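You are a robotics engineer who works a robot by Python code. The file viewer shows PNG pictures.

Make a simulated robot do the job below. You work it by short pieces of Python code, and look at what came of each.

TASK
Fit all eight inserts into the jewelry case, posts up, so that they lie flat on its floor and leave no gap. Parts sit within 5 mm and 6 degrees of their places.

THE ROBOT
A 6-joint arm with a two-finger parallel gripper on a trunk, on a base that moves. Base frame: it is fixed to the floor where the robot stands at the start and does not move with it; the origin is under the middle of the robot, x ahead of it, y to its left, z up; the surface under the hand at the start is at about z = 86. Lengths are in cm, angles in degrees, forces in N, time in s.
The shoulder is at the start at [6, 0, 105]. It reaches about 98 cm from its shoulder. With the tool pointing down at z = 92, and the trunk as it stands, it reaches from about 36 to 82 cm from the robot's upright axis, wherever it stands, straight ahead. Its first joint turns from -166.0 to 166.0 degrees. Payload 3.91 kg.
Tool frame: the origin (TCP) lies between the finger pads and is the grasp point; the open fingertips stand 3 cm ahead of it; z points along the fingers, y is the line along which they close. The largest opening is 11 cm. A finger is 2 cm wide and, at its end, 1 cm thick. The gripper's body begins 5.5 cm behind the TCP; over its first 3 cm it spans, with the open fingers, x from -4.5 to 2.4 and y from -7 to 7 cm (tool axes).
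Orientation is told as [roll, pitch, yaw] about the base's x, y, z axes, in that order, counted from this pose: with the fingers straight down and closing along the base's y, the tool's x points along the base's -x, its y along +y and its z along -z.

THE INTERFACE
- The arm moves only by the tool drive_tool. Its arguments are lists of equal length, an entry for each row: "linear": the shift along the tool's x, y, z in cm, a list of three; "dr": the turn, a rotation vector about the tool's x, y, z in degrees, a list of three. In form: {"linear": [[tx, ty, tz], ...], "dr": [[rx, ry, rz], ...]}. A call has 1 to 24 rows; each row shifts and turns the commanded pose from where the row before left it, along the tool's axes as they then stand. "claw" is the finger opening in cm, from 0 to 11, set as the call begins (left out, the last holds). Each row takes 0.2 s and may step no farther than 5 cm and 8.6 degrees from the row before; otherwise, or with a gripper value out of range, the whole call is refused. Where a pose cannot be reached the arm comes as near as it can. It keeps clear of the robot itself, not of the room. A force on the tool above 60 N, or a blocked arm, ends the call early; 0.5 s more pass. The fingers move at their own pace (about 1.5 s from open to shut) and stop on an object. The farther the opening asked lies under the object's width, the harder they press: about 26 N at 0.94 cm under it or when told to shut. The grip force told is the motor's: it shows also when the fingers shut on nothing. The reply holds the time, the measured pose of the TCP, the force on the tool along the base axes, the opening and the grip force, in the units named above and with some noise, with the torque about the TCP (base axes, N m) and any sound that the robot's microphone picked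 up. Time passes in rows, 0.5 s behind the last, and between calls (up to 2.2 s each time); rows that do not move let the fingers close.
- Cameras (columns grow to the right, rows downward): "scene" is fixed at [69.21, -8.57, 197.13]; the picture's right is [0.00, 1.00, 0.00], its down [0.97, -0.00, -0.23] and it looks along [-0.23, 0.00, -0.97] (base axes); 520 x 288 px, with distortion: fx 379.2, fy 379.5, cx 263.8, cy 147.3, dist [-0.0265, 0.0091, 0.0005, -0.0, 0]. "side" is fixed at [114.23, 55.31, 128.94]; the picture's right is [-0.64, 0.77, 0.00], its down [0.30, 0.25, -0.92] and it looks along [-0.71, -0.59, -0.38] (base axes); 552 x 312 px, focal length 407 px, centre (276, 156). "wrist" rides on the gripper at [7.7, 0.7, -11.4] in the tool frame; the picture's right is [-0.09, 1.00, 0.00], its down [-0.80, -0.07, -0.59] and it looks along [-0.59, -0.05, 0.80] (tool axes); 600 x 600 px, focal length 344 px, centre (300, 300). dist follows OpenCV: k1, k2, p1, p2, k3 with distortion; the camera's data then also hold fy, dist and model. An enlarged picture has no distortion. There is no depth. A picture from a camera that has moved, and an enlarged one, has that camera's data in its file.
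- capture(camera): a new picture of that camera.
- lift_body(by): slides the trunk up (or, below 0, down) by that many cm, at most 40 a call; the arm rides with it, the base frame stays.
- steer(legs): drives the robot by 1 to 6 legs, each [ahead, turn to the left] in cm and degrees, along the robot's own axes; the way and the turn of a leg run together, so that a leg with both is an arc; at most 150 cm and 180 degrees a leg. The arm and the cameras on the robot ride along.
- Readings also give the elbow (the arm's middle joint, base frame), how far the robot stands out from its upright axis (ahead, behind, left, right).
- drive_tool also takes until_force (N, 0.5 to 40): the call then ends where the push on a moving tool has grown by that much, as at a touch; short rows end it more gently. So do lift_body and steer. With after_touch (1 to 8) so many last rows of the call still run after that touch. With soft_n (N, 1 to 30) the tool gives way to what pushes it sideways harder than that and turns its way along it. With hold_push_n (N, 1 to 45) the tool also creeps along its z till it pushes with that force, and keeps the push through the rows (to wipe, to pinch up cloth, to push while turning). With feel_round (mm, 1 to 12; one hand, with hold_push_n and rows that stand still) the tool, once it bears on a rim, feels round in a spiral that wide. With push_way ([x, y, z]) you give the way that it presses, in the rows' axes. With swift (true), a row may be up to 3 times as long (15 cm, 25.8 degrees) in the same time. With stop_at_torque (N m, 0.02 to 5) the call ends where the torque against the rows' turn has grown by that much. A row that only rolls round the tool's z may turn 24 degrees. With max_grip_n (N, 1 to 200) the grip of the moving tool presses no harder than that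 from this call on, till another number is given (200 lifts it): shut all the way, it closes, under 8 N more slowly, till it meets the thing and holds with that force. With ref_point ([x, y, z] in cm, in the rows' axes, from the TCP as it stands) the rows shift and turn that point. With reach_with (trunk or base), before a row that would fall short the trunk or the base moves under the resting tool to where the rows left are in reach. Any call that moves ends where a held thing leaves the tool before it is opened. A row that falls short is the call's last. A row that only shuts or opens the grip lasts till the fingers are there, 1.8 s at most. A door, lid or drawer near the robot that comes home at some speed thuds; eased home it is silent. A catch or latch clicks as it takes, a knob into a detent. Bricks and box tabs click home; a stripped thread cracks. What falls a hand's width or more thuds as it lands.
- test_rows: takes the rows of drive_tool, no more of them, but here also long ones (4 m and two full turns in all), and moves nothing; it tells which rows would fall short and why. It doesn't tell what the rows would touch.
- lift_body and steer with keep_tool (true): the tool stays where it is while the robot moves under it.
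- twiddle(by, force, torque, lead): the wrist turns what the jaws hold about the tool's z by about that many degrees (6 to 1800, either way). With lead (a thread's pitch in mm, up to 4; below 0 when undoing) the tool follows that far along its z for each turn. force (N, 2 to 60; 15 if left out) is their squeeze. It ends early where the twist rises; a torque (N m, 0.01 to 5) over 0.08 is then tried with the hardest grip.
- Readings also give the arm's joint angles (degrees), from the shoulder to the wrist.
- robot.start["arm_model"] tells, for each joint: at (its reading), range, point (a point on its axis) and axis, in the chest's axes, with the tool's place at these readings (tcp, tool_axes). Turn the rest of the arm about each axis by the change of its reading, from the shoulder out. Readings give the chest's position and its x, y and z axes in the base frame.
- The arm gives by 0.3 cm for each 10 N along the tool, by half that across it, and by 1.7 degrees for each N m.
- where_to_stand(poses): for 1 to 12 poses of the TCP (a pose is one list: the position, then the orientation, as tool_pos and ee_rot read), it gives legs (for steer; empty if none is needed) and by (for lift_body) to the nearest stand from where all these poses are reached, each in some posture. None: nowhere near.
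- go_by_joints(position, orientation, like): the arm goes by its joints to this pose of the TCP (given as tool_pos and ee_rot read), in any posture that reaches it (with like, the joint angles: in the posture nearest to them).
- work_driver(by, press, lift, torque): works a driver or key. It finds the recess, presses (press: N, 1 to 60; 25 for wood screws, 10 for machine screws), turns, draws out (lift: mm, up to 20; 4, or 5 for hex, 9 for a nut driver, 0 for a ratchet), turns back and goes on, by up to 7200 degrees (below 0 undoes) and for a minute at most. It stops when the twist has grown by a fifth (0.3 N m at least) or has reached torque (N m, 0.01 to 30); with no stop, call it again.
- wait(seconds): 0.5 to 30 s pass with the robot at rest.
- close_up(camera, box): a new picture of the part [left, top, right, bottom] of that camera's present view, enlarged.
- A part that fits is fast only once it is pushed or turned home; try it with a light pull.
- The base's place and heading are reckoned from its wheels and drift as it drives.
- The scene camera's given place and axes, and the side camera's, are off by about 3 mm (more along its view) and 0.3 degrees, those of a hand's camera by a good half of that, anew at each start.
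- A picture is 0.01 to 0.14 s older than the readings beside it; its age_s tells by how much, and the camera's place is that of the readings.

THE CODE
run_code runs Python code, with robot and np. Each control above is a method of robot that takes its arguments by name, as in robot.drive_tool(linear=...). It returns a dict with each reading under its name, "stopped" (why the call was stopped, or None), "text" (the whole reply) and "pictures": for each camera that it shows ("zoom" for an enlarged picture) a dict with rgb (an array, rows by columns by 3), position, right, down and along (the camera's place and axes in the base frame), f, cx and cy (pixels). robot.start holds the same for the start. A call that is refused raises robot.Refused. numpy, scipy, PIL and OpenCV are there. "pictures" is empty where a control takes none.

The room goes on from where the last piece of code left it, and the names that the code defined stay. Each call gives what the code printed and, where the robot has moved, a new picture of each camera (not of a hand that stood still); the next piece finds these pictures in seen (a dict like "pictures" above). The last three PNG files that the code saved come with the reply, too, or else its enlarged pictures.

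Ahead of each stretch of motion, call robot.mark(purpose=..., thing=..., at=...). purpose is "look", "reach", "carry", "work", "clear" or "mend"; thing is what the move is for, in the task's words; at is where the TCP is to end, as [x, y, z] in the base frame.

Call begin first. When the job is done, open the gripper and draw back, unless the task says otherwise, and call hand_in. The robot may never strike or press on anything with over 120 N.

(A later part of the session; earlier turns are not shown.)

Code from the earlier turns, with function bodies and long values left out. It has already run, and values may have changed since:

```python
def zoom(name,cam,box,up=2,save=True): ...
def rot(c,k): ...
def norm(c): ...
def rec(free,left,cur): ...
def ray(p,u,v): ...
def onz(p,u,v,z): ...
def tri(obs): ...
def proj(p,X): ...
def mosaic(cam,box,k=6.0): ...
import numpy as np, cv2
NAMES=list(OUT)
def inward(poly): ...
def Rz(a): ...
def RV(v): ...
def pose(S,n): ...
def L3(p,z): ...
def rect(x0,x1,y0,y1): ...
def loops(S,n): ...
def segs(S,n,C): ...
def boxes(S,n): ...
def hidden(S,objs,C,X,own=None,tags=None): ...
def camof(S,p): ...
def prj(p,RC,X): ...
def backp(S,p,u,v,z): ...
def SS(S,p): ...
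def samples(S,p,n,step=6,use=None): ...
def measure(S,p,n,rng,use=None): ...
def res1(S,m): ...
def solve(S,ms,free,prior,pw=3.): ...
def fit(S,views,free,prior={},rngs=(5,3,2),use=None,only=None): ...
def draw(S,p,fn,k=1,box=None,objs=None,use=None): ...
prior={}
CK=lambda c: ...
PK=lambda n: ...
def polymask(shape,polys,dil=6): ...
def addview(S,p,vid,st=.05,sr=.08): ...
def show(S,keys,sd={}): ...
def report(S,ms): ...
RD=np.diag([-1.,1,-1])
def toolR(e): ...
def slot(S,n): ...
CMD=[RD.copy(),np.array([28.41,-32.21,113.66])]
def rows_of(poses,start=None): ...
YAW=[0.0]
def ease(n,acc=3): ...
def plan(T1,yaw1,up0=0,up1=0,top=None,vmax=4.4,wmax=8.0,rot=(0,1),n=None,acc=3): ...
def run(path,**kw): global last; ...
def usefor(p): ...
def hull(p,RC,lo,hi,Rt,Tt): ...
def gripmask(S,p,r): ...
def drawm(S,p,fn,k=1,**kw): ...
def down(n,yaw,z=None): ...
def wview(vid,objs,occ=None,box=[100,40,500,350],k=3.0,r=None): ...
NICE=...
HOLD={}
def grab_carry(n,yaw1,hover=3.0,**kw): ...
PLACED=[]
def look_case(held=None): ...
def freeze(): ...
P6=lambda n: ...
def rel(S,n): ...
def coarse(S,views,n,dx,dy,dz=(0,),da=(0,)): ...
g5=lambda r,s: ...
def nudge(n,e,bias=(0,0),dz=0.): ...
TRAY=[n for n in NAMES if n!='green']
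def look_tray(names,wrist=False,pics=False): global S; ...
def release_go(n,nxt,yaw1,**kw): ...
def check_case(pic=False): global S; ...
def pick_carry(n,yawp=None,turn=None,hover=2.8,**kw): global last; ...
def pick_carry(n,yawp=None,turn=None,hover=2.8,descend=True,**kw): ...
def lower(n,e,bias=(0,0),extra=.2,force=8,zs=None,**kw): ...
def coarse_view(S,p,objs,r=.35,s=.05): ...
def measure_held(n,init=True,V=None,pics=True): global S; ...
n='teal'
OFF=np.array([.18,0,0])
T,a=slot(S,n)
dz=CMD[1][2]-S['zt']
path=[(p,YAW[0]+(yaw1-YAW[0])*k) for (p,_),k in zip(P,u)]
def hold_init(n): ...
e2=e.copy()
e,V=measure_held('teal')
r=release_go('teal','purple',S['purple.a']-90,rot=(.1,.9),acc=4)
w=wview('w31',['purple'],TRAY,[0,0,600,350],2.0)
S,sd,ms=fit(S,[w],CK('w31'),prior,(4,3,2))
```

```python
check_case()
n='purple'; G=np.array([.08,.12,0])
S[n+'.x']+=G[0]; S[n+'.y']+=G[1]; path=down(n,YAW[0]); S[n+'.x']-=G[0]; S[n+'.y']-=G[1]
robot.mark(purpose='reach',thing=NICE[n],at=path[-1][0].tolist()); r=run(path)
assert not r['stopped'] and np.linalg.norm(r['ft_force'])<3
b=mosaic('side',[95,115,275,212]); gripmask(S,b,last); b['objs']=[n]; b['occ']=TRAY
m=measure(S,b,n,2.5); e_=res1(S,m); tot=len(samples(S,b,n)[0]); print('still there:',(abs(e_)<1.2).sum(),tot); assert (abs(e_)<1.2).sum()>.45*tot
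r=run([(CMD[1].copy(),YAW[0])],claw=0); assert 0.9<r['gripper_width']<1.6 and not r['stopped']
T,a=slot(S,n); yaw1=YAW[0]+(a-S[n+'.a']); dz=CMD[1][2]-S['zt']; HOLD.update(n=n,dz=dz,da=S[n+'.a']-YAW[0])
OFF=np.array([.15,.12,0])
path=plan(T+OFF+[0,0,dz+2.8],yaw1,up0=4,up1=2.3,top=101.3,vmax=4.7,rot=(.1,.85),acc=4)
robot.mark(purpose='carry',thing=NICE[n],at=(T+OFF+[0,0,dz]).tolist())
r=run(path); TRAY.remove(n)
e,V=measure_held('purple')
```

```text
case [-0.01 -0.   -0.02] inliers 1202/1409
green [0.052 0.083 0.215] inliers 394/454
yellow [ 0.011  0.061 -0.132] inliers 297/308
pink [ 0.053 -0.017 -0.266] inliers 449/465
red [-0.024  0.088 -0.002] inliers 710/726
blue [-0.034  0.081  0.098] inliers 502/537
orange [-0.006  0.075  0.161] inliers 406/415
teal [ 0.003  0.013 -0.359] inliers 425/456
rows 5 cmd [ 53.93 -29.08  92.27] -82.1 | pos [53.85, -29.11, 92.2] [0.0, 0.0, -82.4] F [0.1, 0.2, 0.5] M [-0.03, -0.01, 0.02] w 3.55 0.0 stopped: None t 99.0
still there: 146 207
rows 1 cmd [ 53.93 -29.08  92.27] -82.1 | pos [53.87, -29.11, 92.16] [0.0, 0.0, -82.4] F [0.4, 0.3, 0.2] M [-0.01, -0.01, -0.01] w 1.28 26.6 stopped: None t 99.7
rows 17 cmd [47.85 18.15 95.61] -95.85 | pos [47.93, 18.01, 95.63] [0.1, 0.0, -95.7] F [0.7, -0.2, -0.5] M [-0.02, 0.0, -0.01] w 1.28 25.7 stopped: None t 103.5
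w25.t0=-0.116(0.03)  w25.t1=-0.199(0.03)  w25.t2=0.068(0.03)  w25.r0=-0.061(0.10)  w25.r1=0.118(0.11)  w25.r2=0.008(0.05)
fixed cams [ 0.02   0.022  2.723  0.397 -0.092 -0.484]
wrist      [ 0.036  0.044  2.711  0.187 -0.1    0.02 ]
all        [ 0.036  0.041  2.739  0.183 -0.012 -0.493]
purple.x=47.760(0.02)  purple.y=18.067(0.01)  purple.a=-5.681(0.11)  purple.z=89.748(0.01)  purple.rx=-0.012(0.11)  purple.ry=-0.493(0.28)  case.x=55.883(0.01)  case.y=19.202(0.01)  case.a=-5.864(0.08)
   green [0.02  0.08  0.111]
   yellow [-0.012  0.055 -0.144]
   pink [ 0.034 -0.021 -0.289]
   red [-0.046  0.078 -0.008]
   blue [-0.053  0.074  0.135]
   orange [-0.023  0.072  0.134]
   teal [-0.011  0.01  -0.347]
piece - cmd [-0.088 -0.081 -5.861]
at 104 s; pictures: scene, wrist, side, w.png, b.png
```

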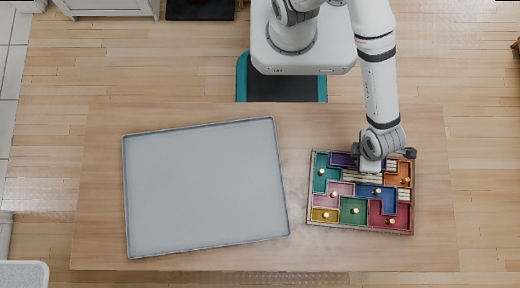

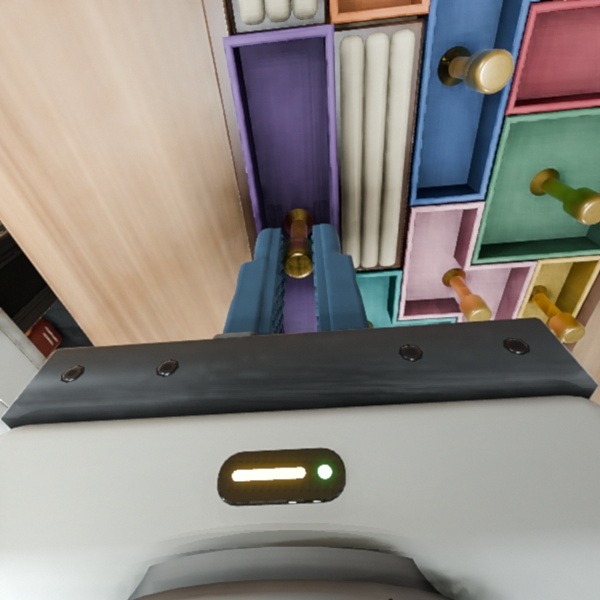

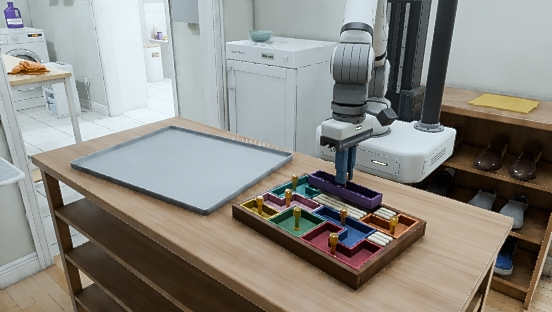

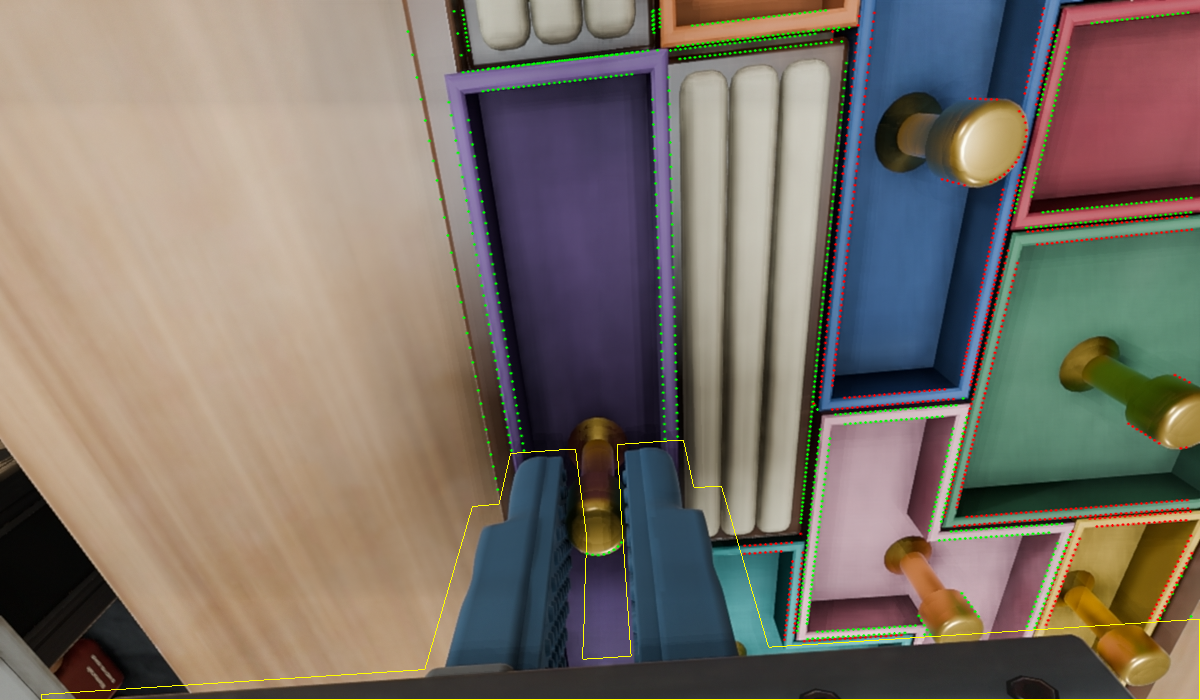

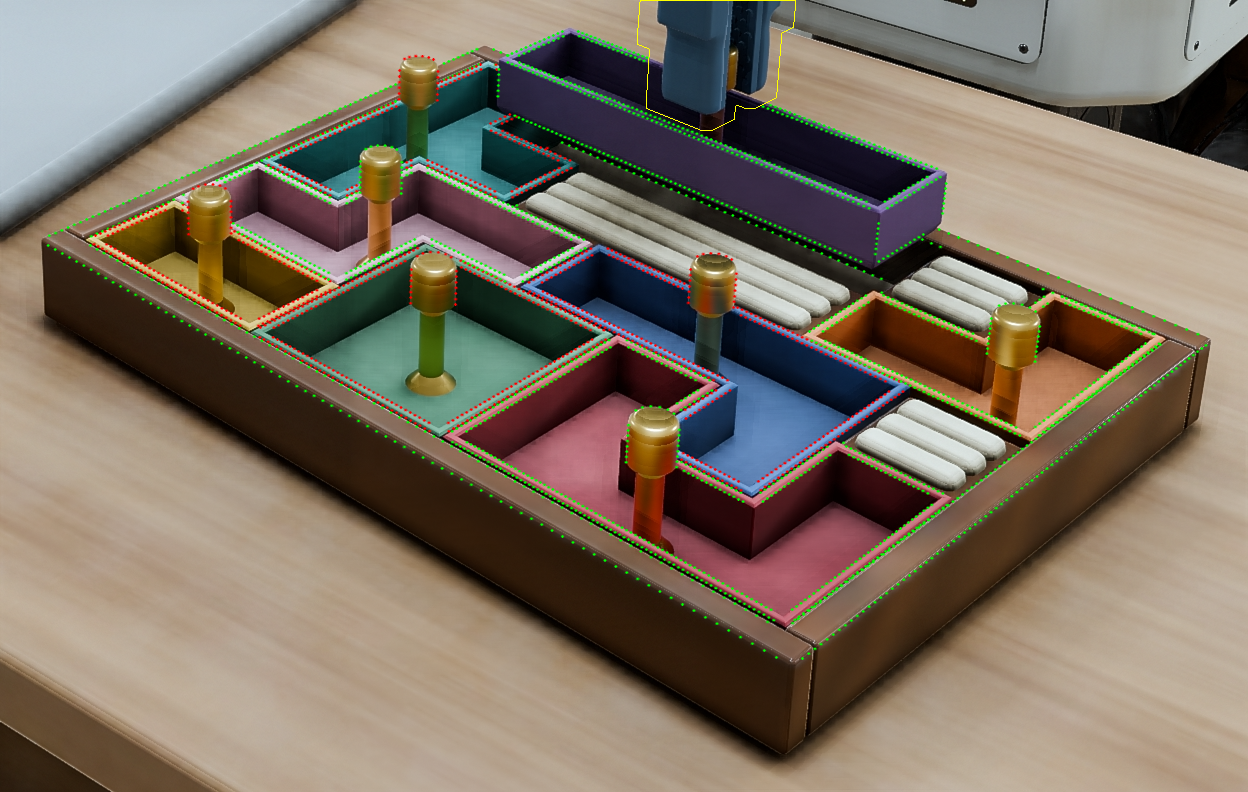

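```python
r=lower('purple',[.055,.04,2.74,.17],bias=(0.02,0.055))
e,V=measure_held('purple')
```

```text
rows 12 cmd [47.81 18.17 92.73] -96.02 | pos [47.72, 18.17, 92.86] [0.1, 0.0, -95.7] F [-0.4, 1.0, 1.4] M [0.02, 0.02, -0.02] w 1.28 26.0 stopped: None t 106.3
expected floor at 92.87
w26.t0=-0.162(0.03)  w26.t1=-0.055(0.03)  w26.t2=-0.021(0.03)  w26.r0=-0.028(0.10)  w26.r1=0.083(0.11)  w26.r2=-0.097(0.05)
fixed cams [-0.055  0.07  -0.003  0.211 -0.064 -0.209]
wrist      [-0.054  0.086 -0.019  0.084  0.053  0.023]
all        [-0.021  0.064  0.007  0.152 -0.009 -0.215]
purple.x=47.663(0.02)  purple.y=18.119(0.01)  purple.a=-5.796(0.11)  purple.z=87.016(0.01)  purple.rx=-0.009(0.11)  purple.ry=-0.215(0.27)  case.x=55.843(0.01)  case.y=19.214(0.01)  case.a=-5.947(0.07)
   green [0.066 0.081 0.182]
   yellow [ 0.045  0.061 -0.055]
   pink [ 0.088 -0.022 -0.244]
   red [-0.017  0.085  0.073]
   blue [-0.016  0.066  0.228]
   orange [-0.001  0.053  0.171]
   teal [ 0.039 -0.004 -0.281]
piece - cmd [-0.151 -0.048 -5.713]
at 106 s; pictures: scene, wrist, side, w.png, b.png
```

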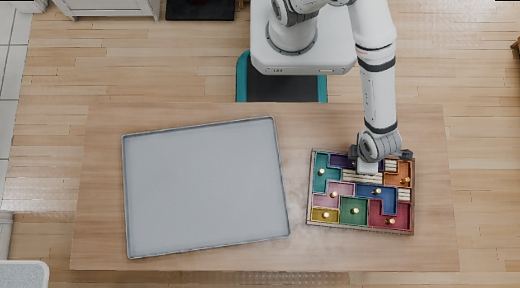

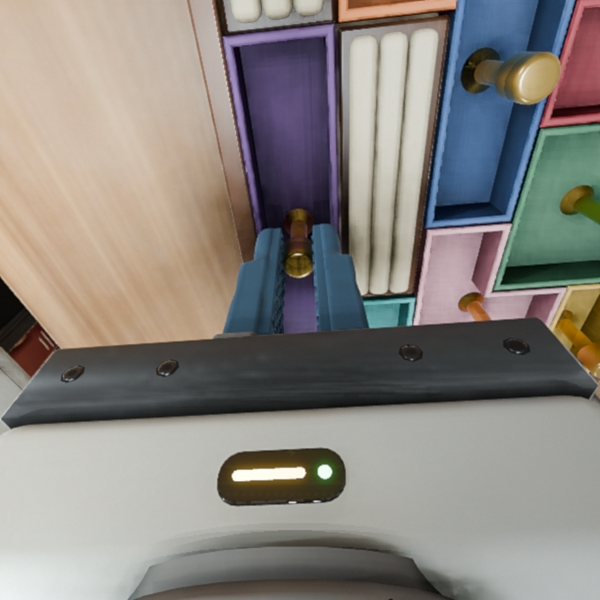

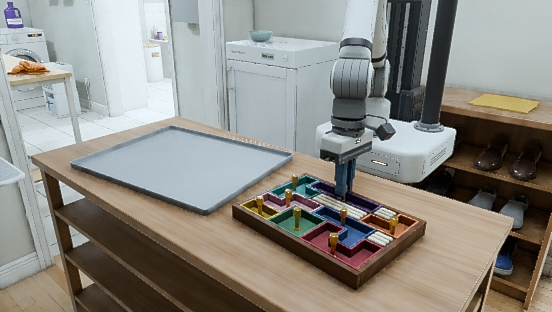

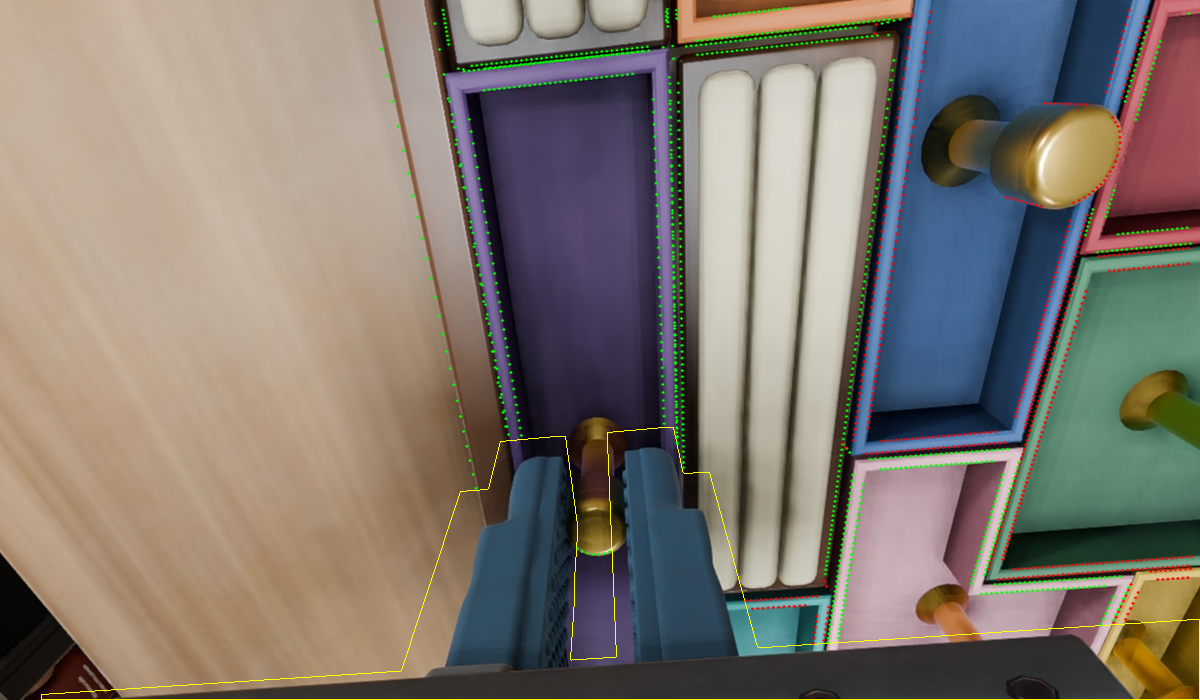

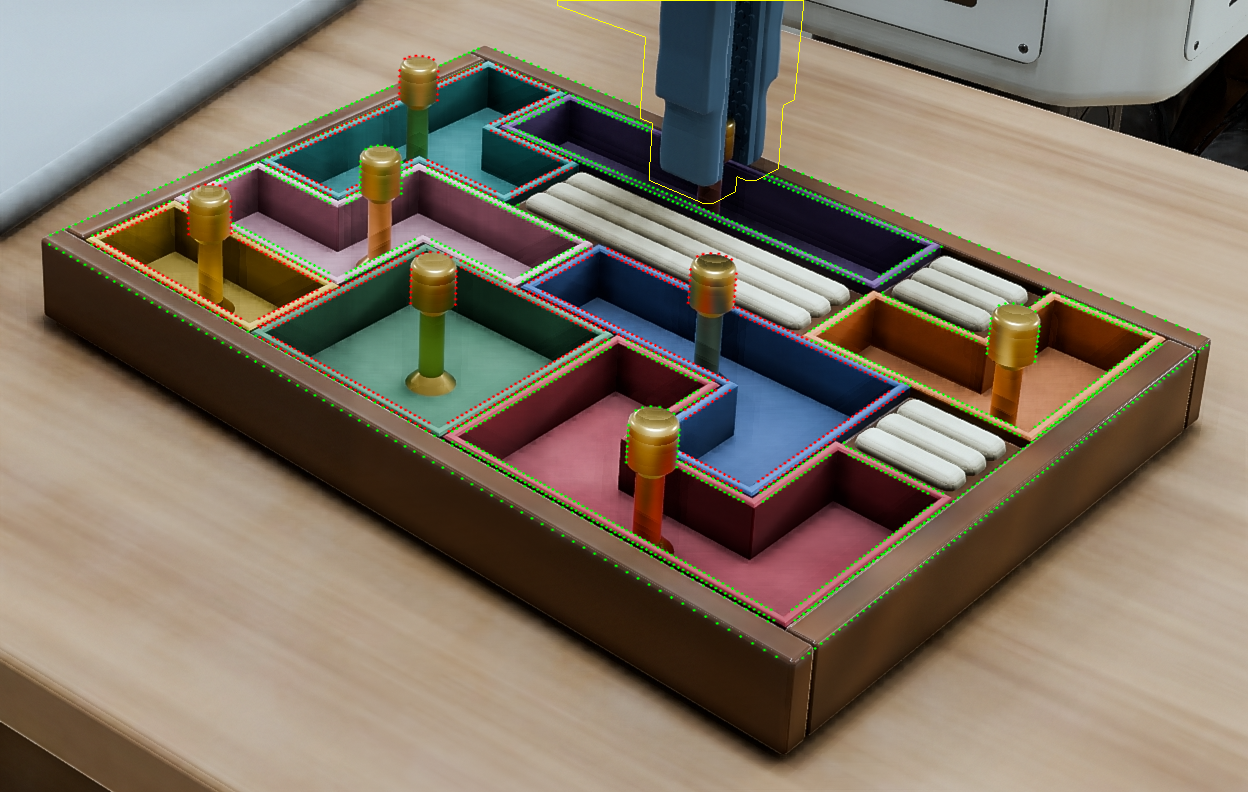

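```python
robot.mark(purpose='clear',thing=NICE['purple'],at=[41.,17.,111.])
r=run([(CMD[1].copy(),YAW[0])],claw=3.6); assert r['gripper_width']>3
for k in ('.z','.rx','.ry'): S.pop('purple'+k,None)
S['purple.in']=1; PLACED.append('purple')
T0=CMD[1].copy(); T1=np.array([41.,17.,111.]); u=ease(9,3)[:,None]; C=T0+[0,0,12]
path=[(p,YAW[0]) for p in (1-u)**2*T0+2*u*(1-u)*C+u*u*T1]
lin,dr=rows_of([(Rz(y)@RD,p) for p,y in path]); print(robot.test_rows(linear=lin,dr=dr)['text'])
r=run(path,claw=11)
a,b=check_case(True)
S1=dict(S)
for n in NAMES: S1[n+'.z']=S['zc']; S1[n+'.rx']=S1[n+'.ry']=0.
S1,sd,ms=fit(S1,[a,b],sum([P6(n) for n in NAMES],[]),{},(2.5,2),only=NAMES)
print('dx dy dz [cm], yaw, tilts [deg]')
for n in NAMES: print(n,rel(S1,n).round(2))
print('case now',[round(S[k],2) for k in PK('case')],'at start',[round(S[k],2) for k in PK('case0')])
```

```text
rows 1 cmd [47.81 18.17 92.73] -96.02 | pos [47.74, 18.17, 92.83] [0.0, 0.0, -96.0] F [0.3, -0.3, 0.1] M [0.01, -0.01, -0.03] w 3.58 0.0 stopped: None t 107.1
every row is in reach
rows 9 cmd [ 41.  17. 111.] -96.02 | pos [41.02, 16.94, 111.08] [0.1, 0.1, -95.9] F [-0.2, -0.1, -0.3] M [-0.05, -0.01, 0.03] w 10.95 0.0 stopped: None t 109.3
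case [ 0.01 -0.01  0.02] inliers 1004/1260
green [0.065 0.084 0.272] inliers 395/453
yellow [ 0.032  0.064 -0.087] inliers 297/308
pink [ 0.072 -0.019 -0.228] inliers 448/465
red [-0.021  0.092  0.055] inliers 700/726
blue [-0.027  0.076  0.154] inliers 502/537
orange [-0.006  0.067  0.205] inliers 406/415
teal [ 0.023  0.005 -0.303] inliers 422/450
purple [-0.037  0.06  -0.019] inliers 537/547
dx dy dz [cm], yaw, tilts [deg]
green [ 0.06  0.08 -0.01  0.22  0.01  0.12]
yellow [ 0.04  0.06 -0.   -0.05 -0.02 -0.17]
purple [-0.04  0.05 -0.01  0.02 -0.05  0.01]
pink [ 0.07 -0.02 -0.01 -0.24  0.05  0.01]
teal [ 0.02  0.   -0.   -0.29 -0.07  0.07]
blue [-0.03  0.07 -0.01  0.2  -0.07 -0.01]
orange [-0.02  0.07 -0.01  0.2   0.04 -0.01]
red [-0.03  0.09 -0.01  0.11 -0.1   0.06]
case now [np.float64(55.85), np.float64(19.21), np.float64(-5.92)] at start [np.float64(55.87), np.float64(19.2), np.float64(-5.85)]
at 109 s; pictures: scene, wrist, side, a.png, b.png
```

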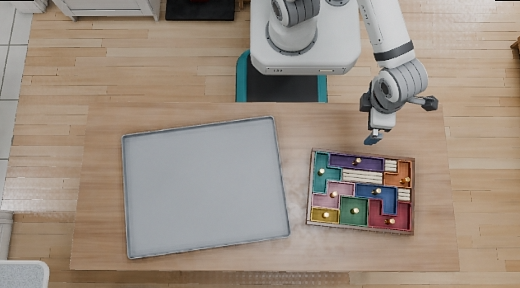

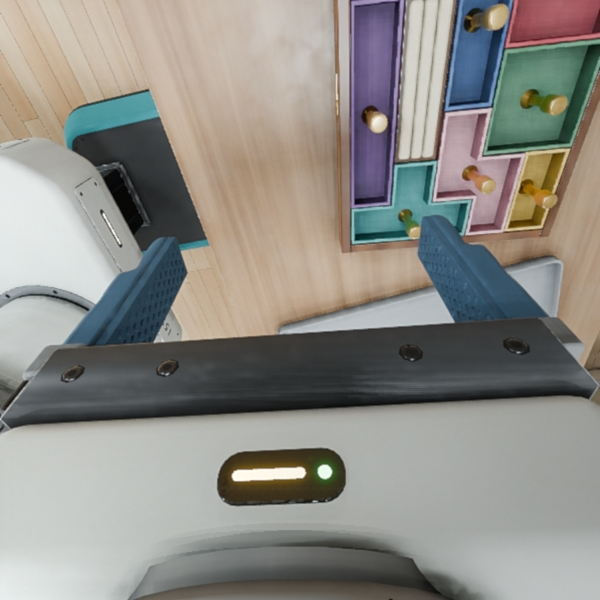

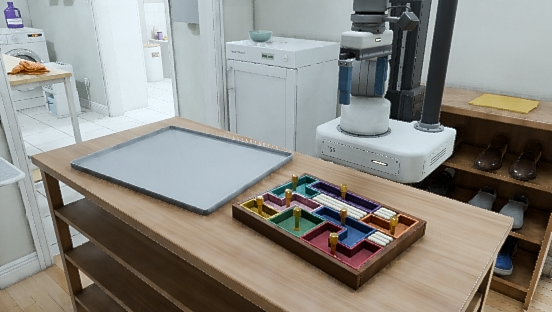

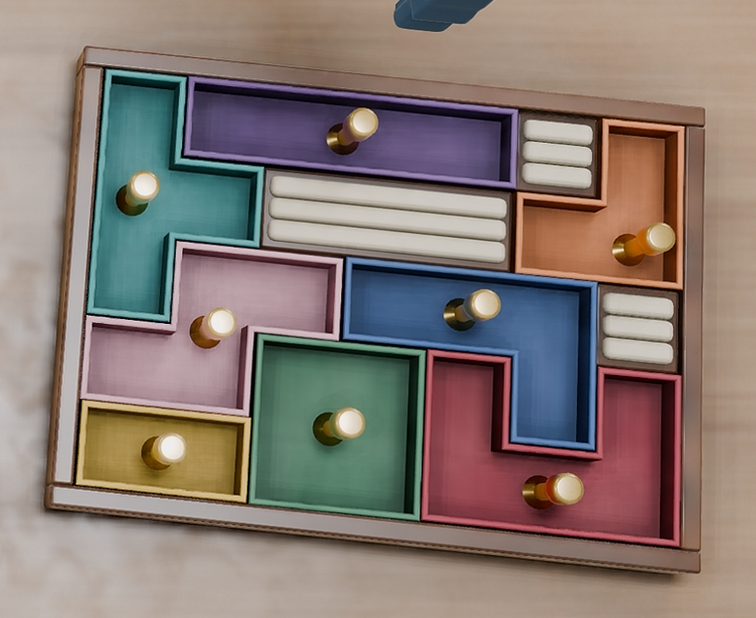

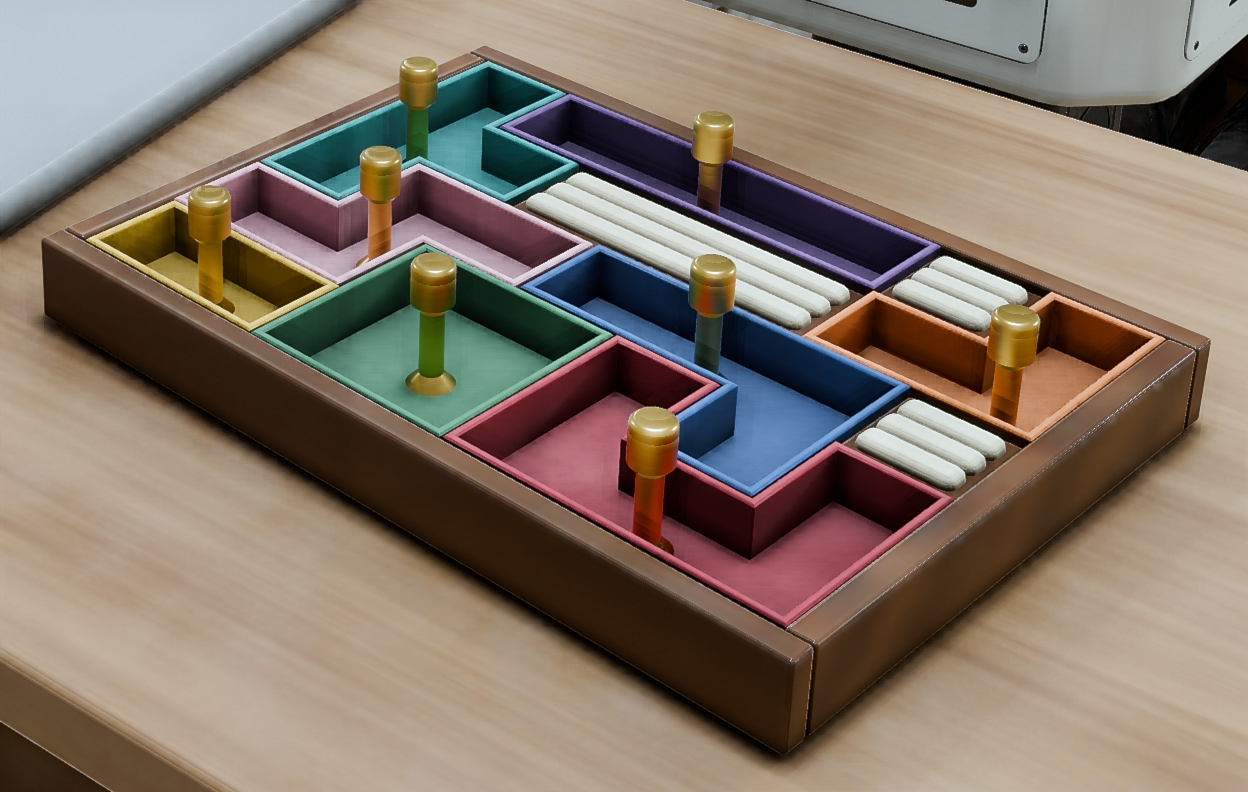

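Request:
hand_in()

```text
Handed in.
```

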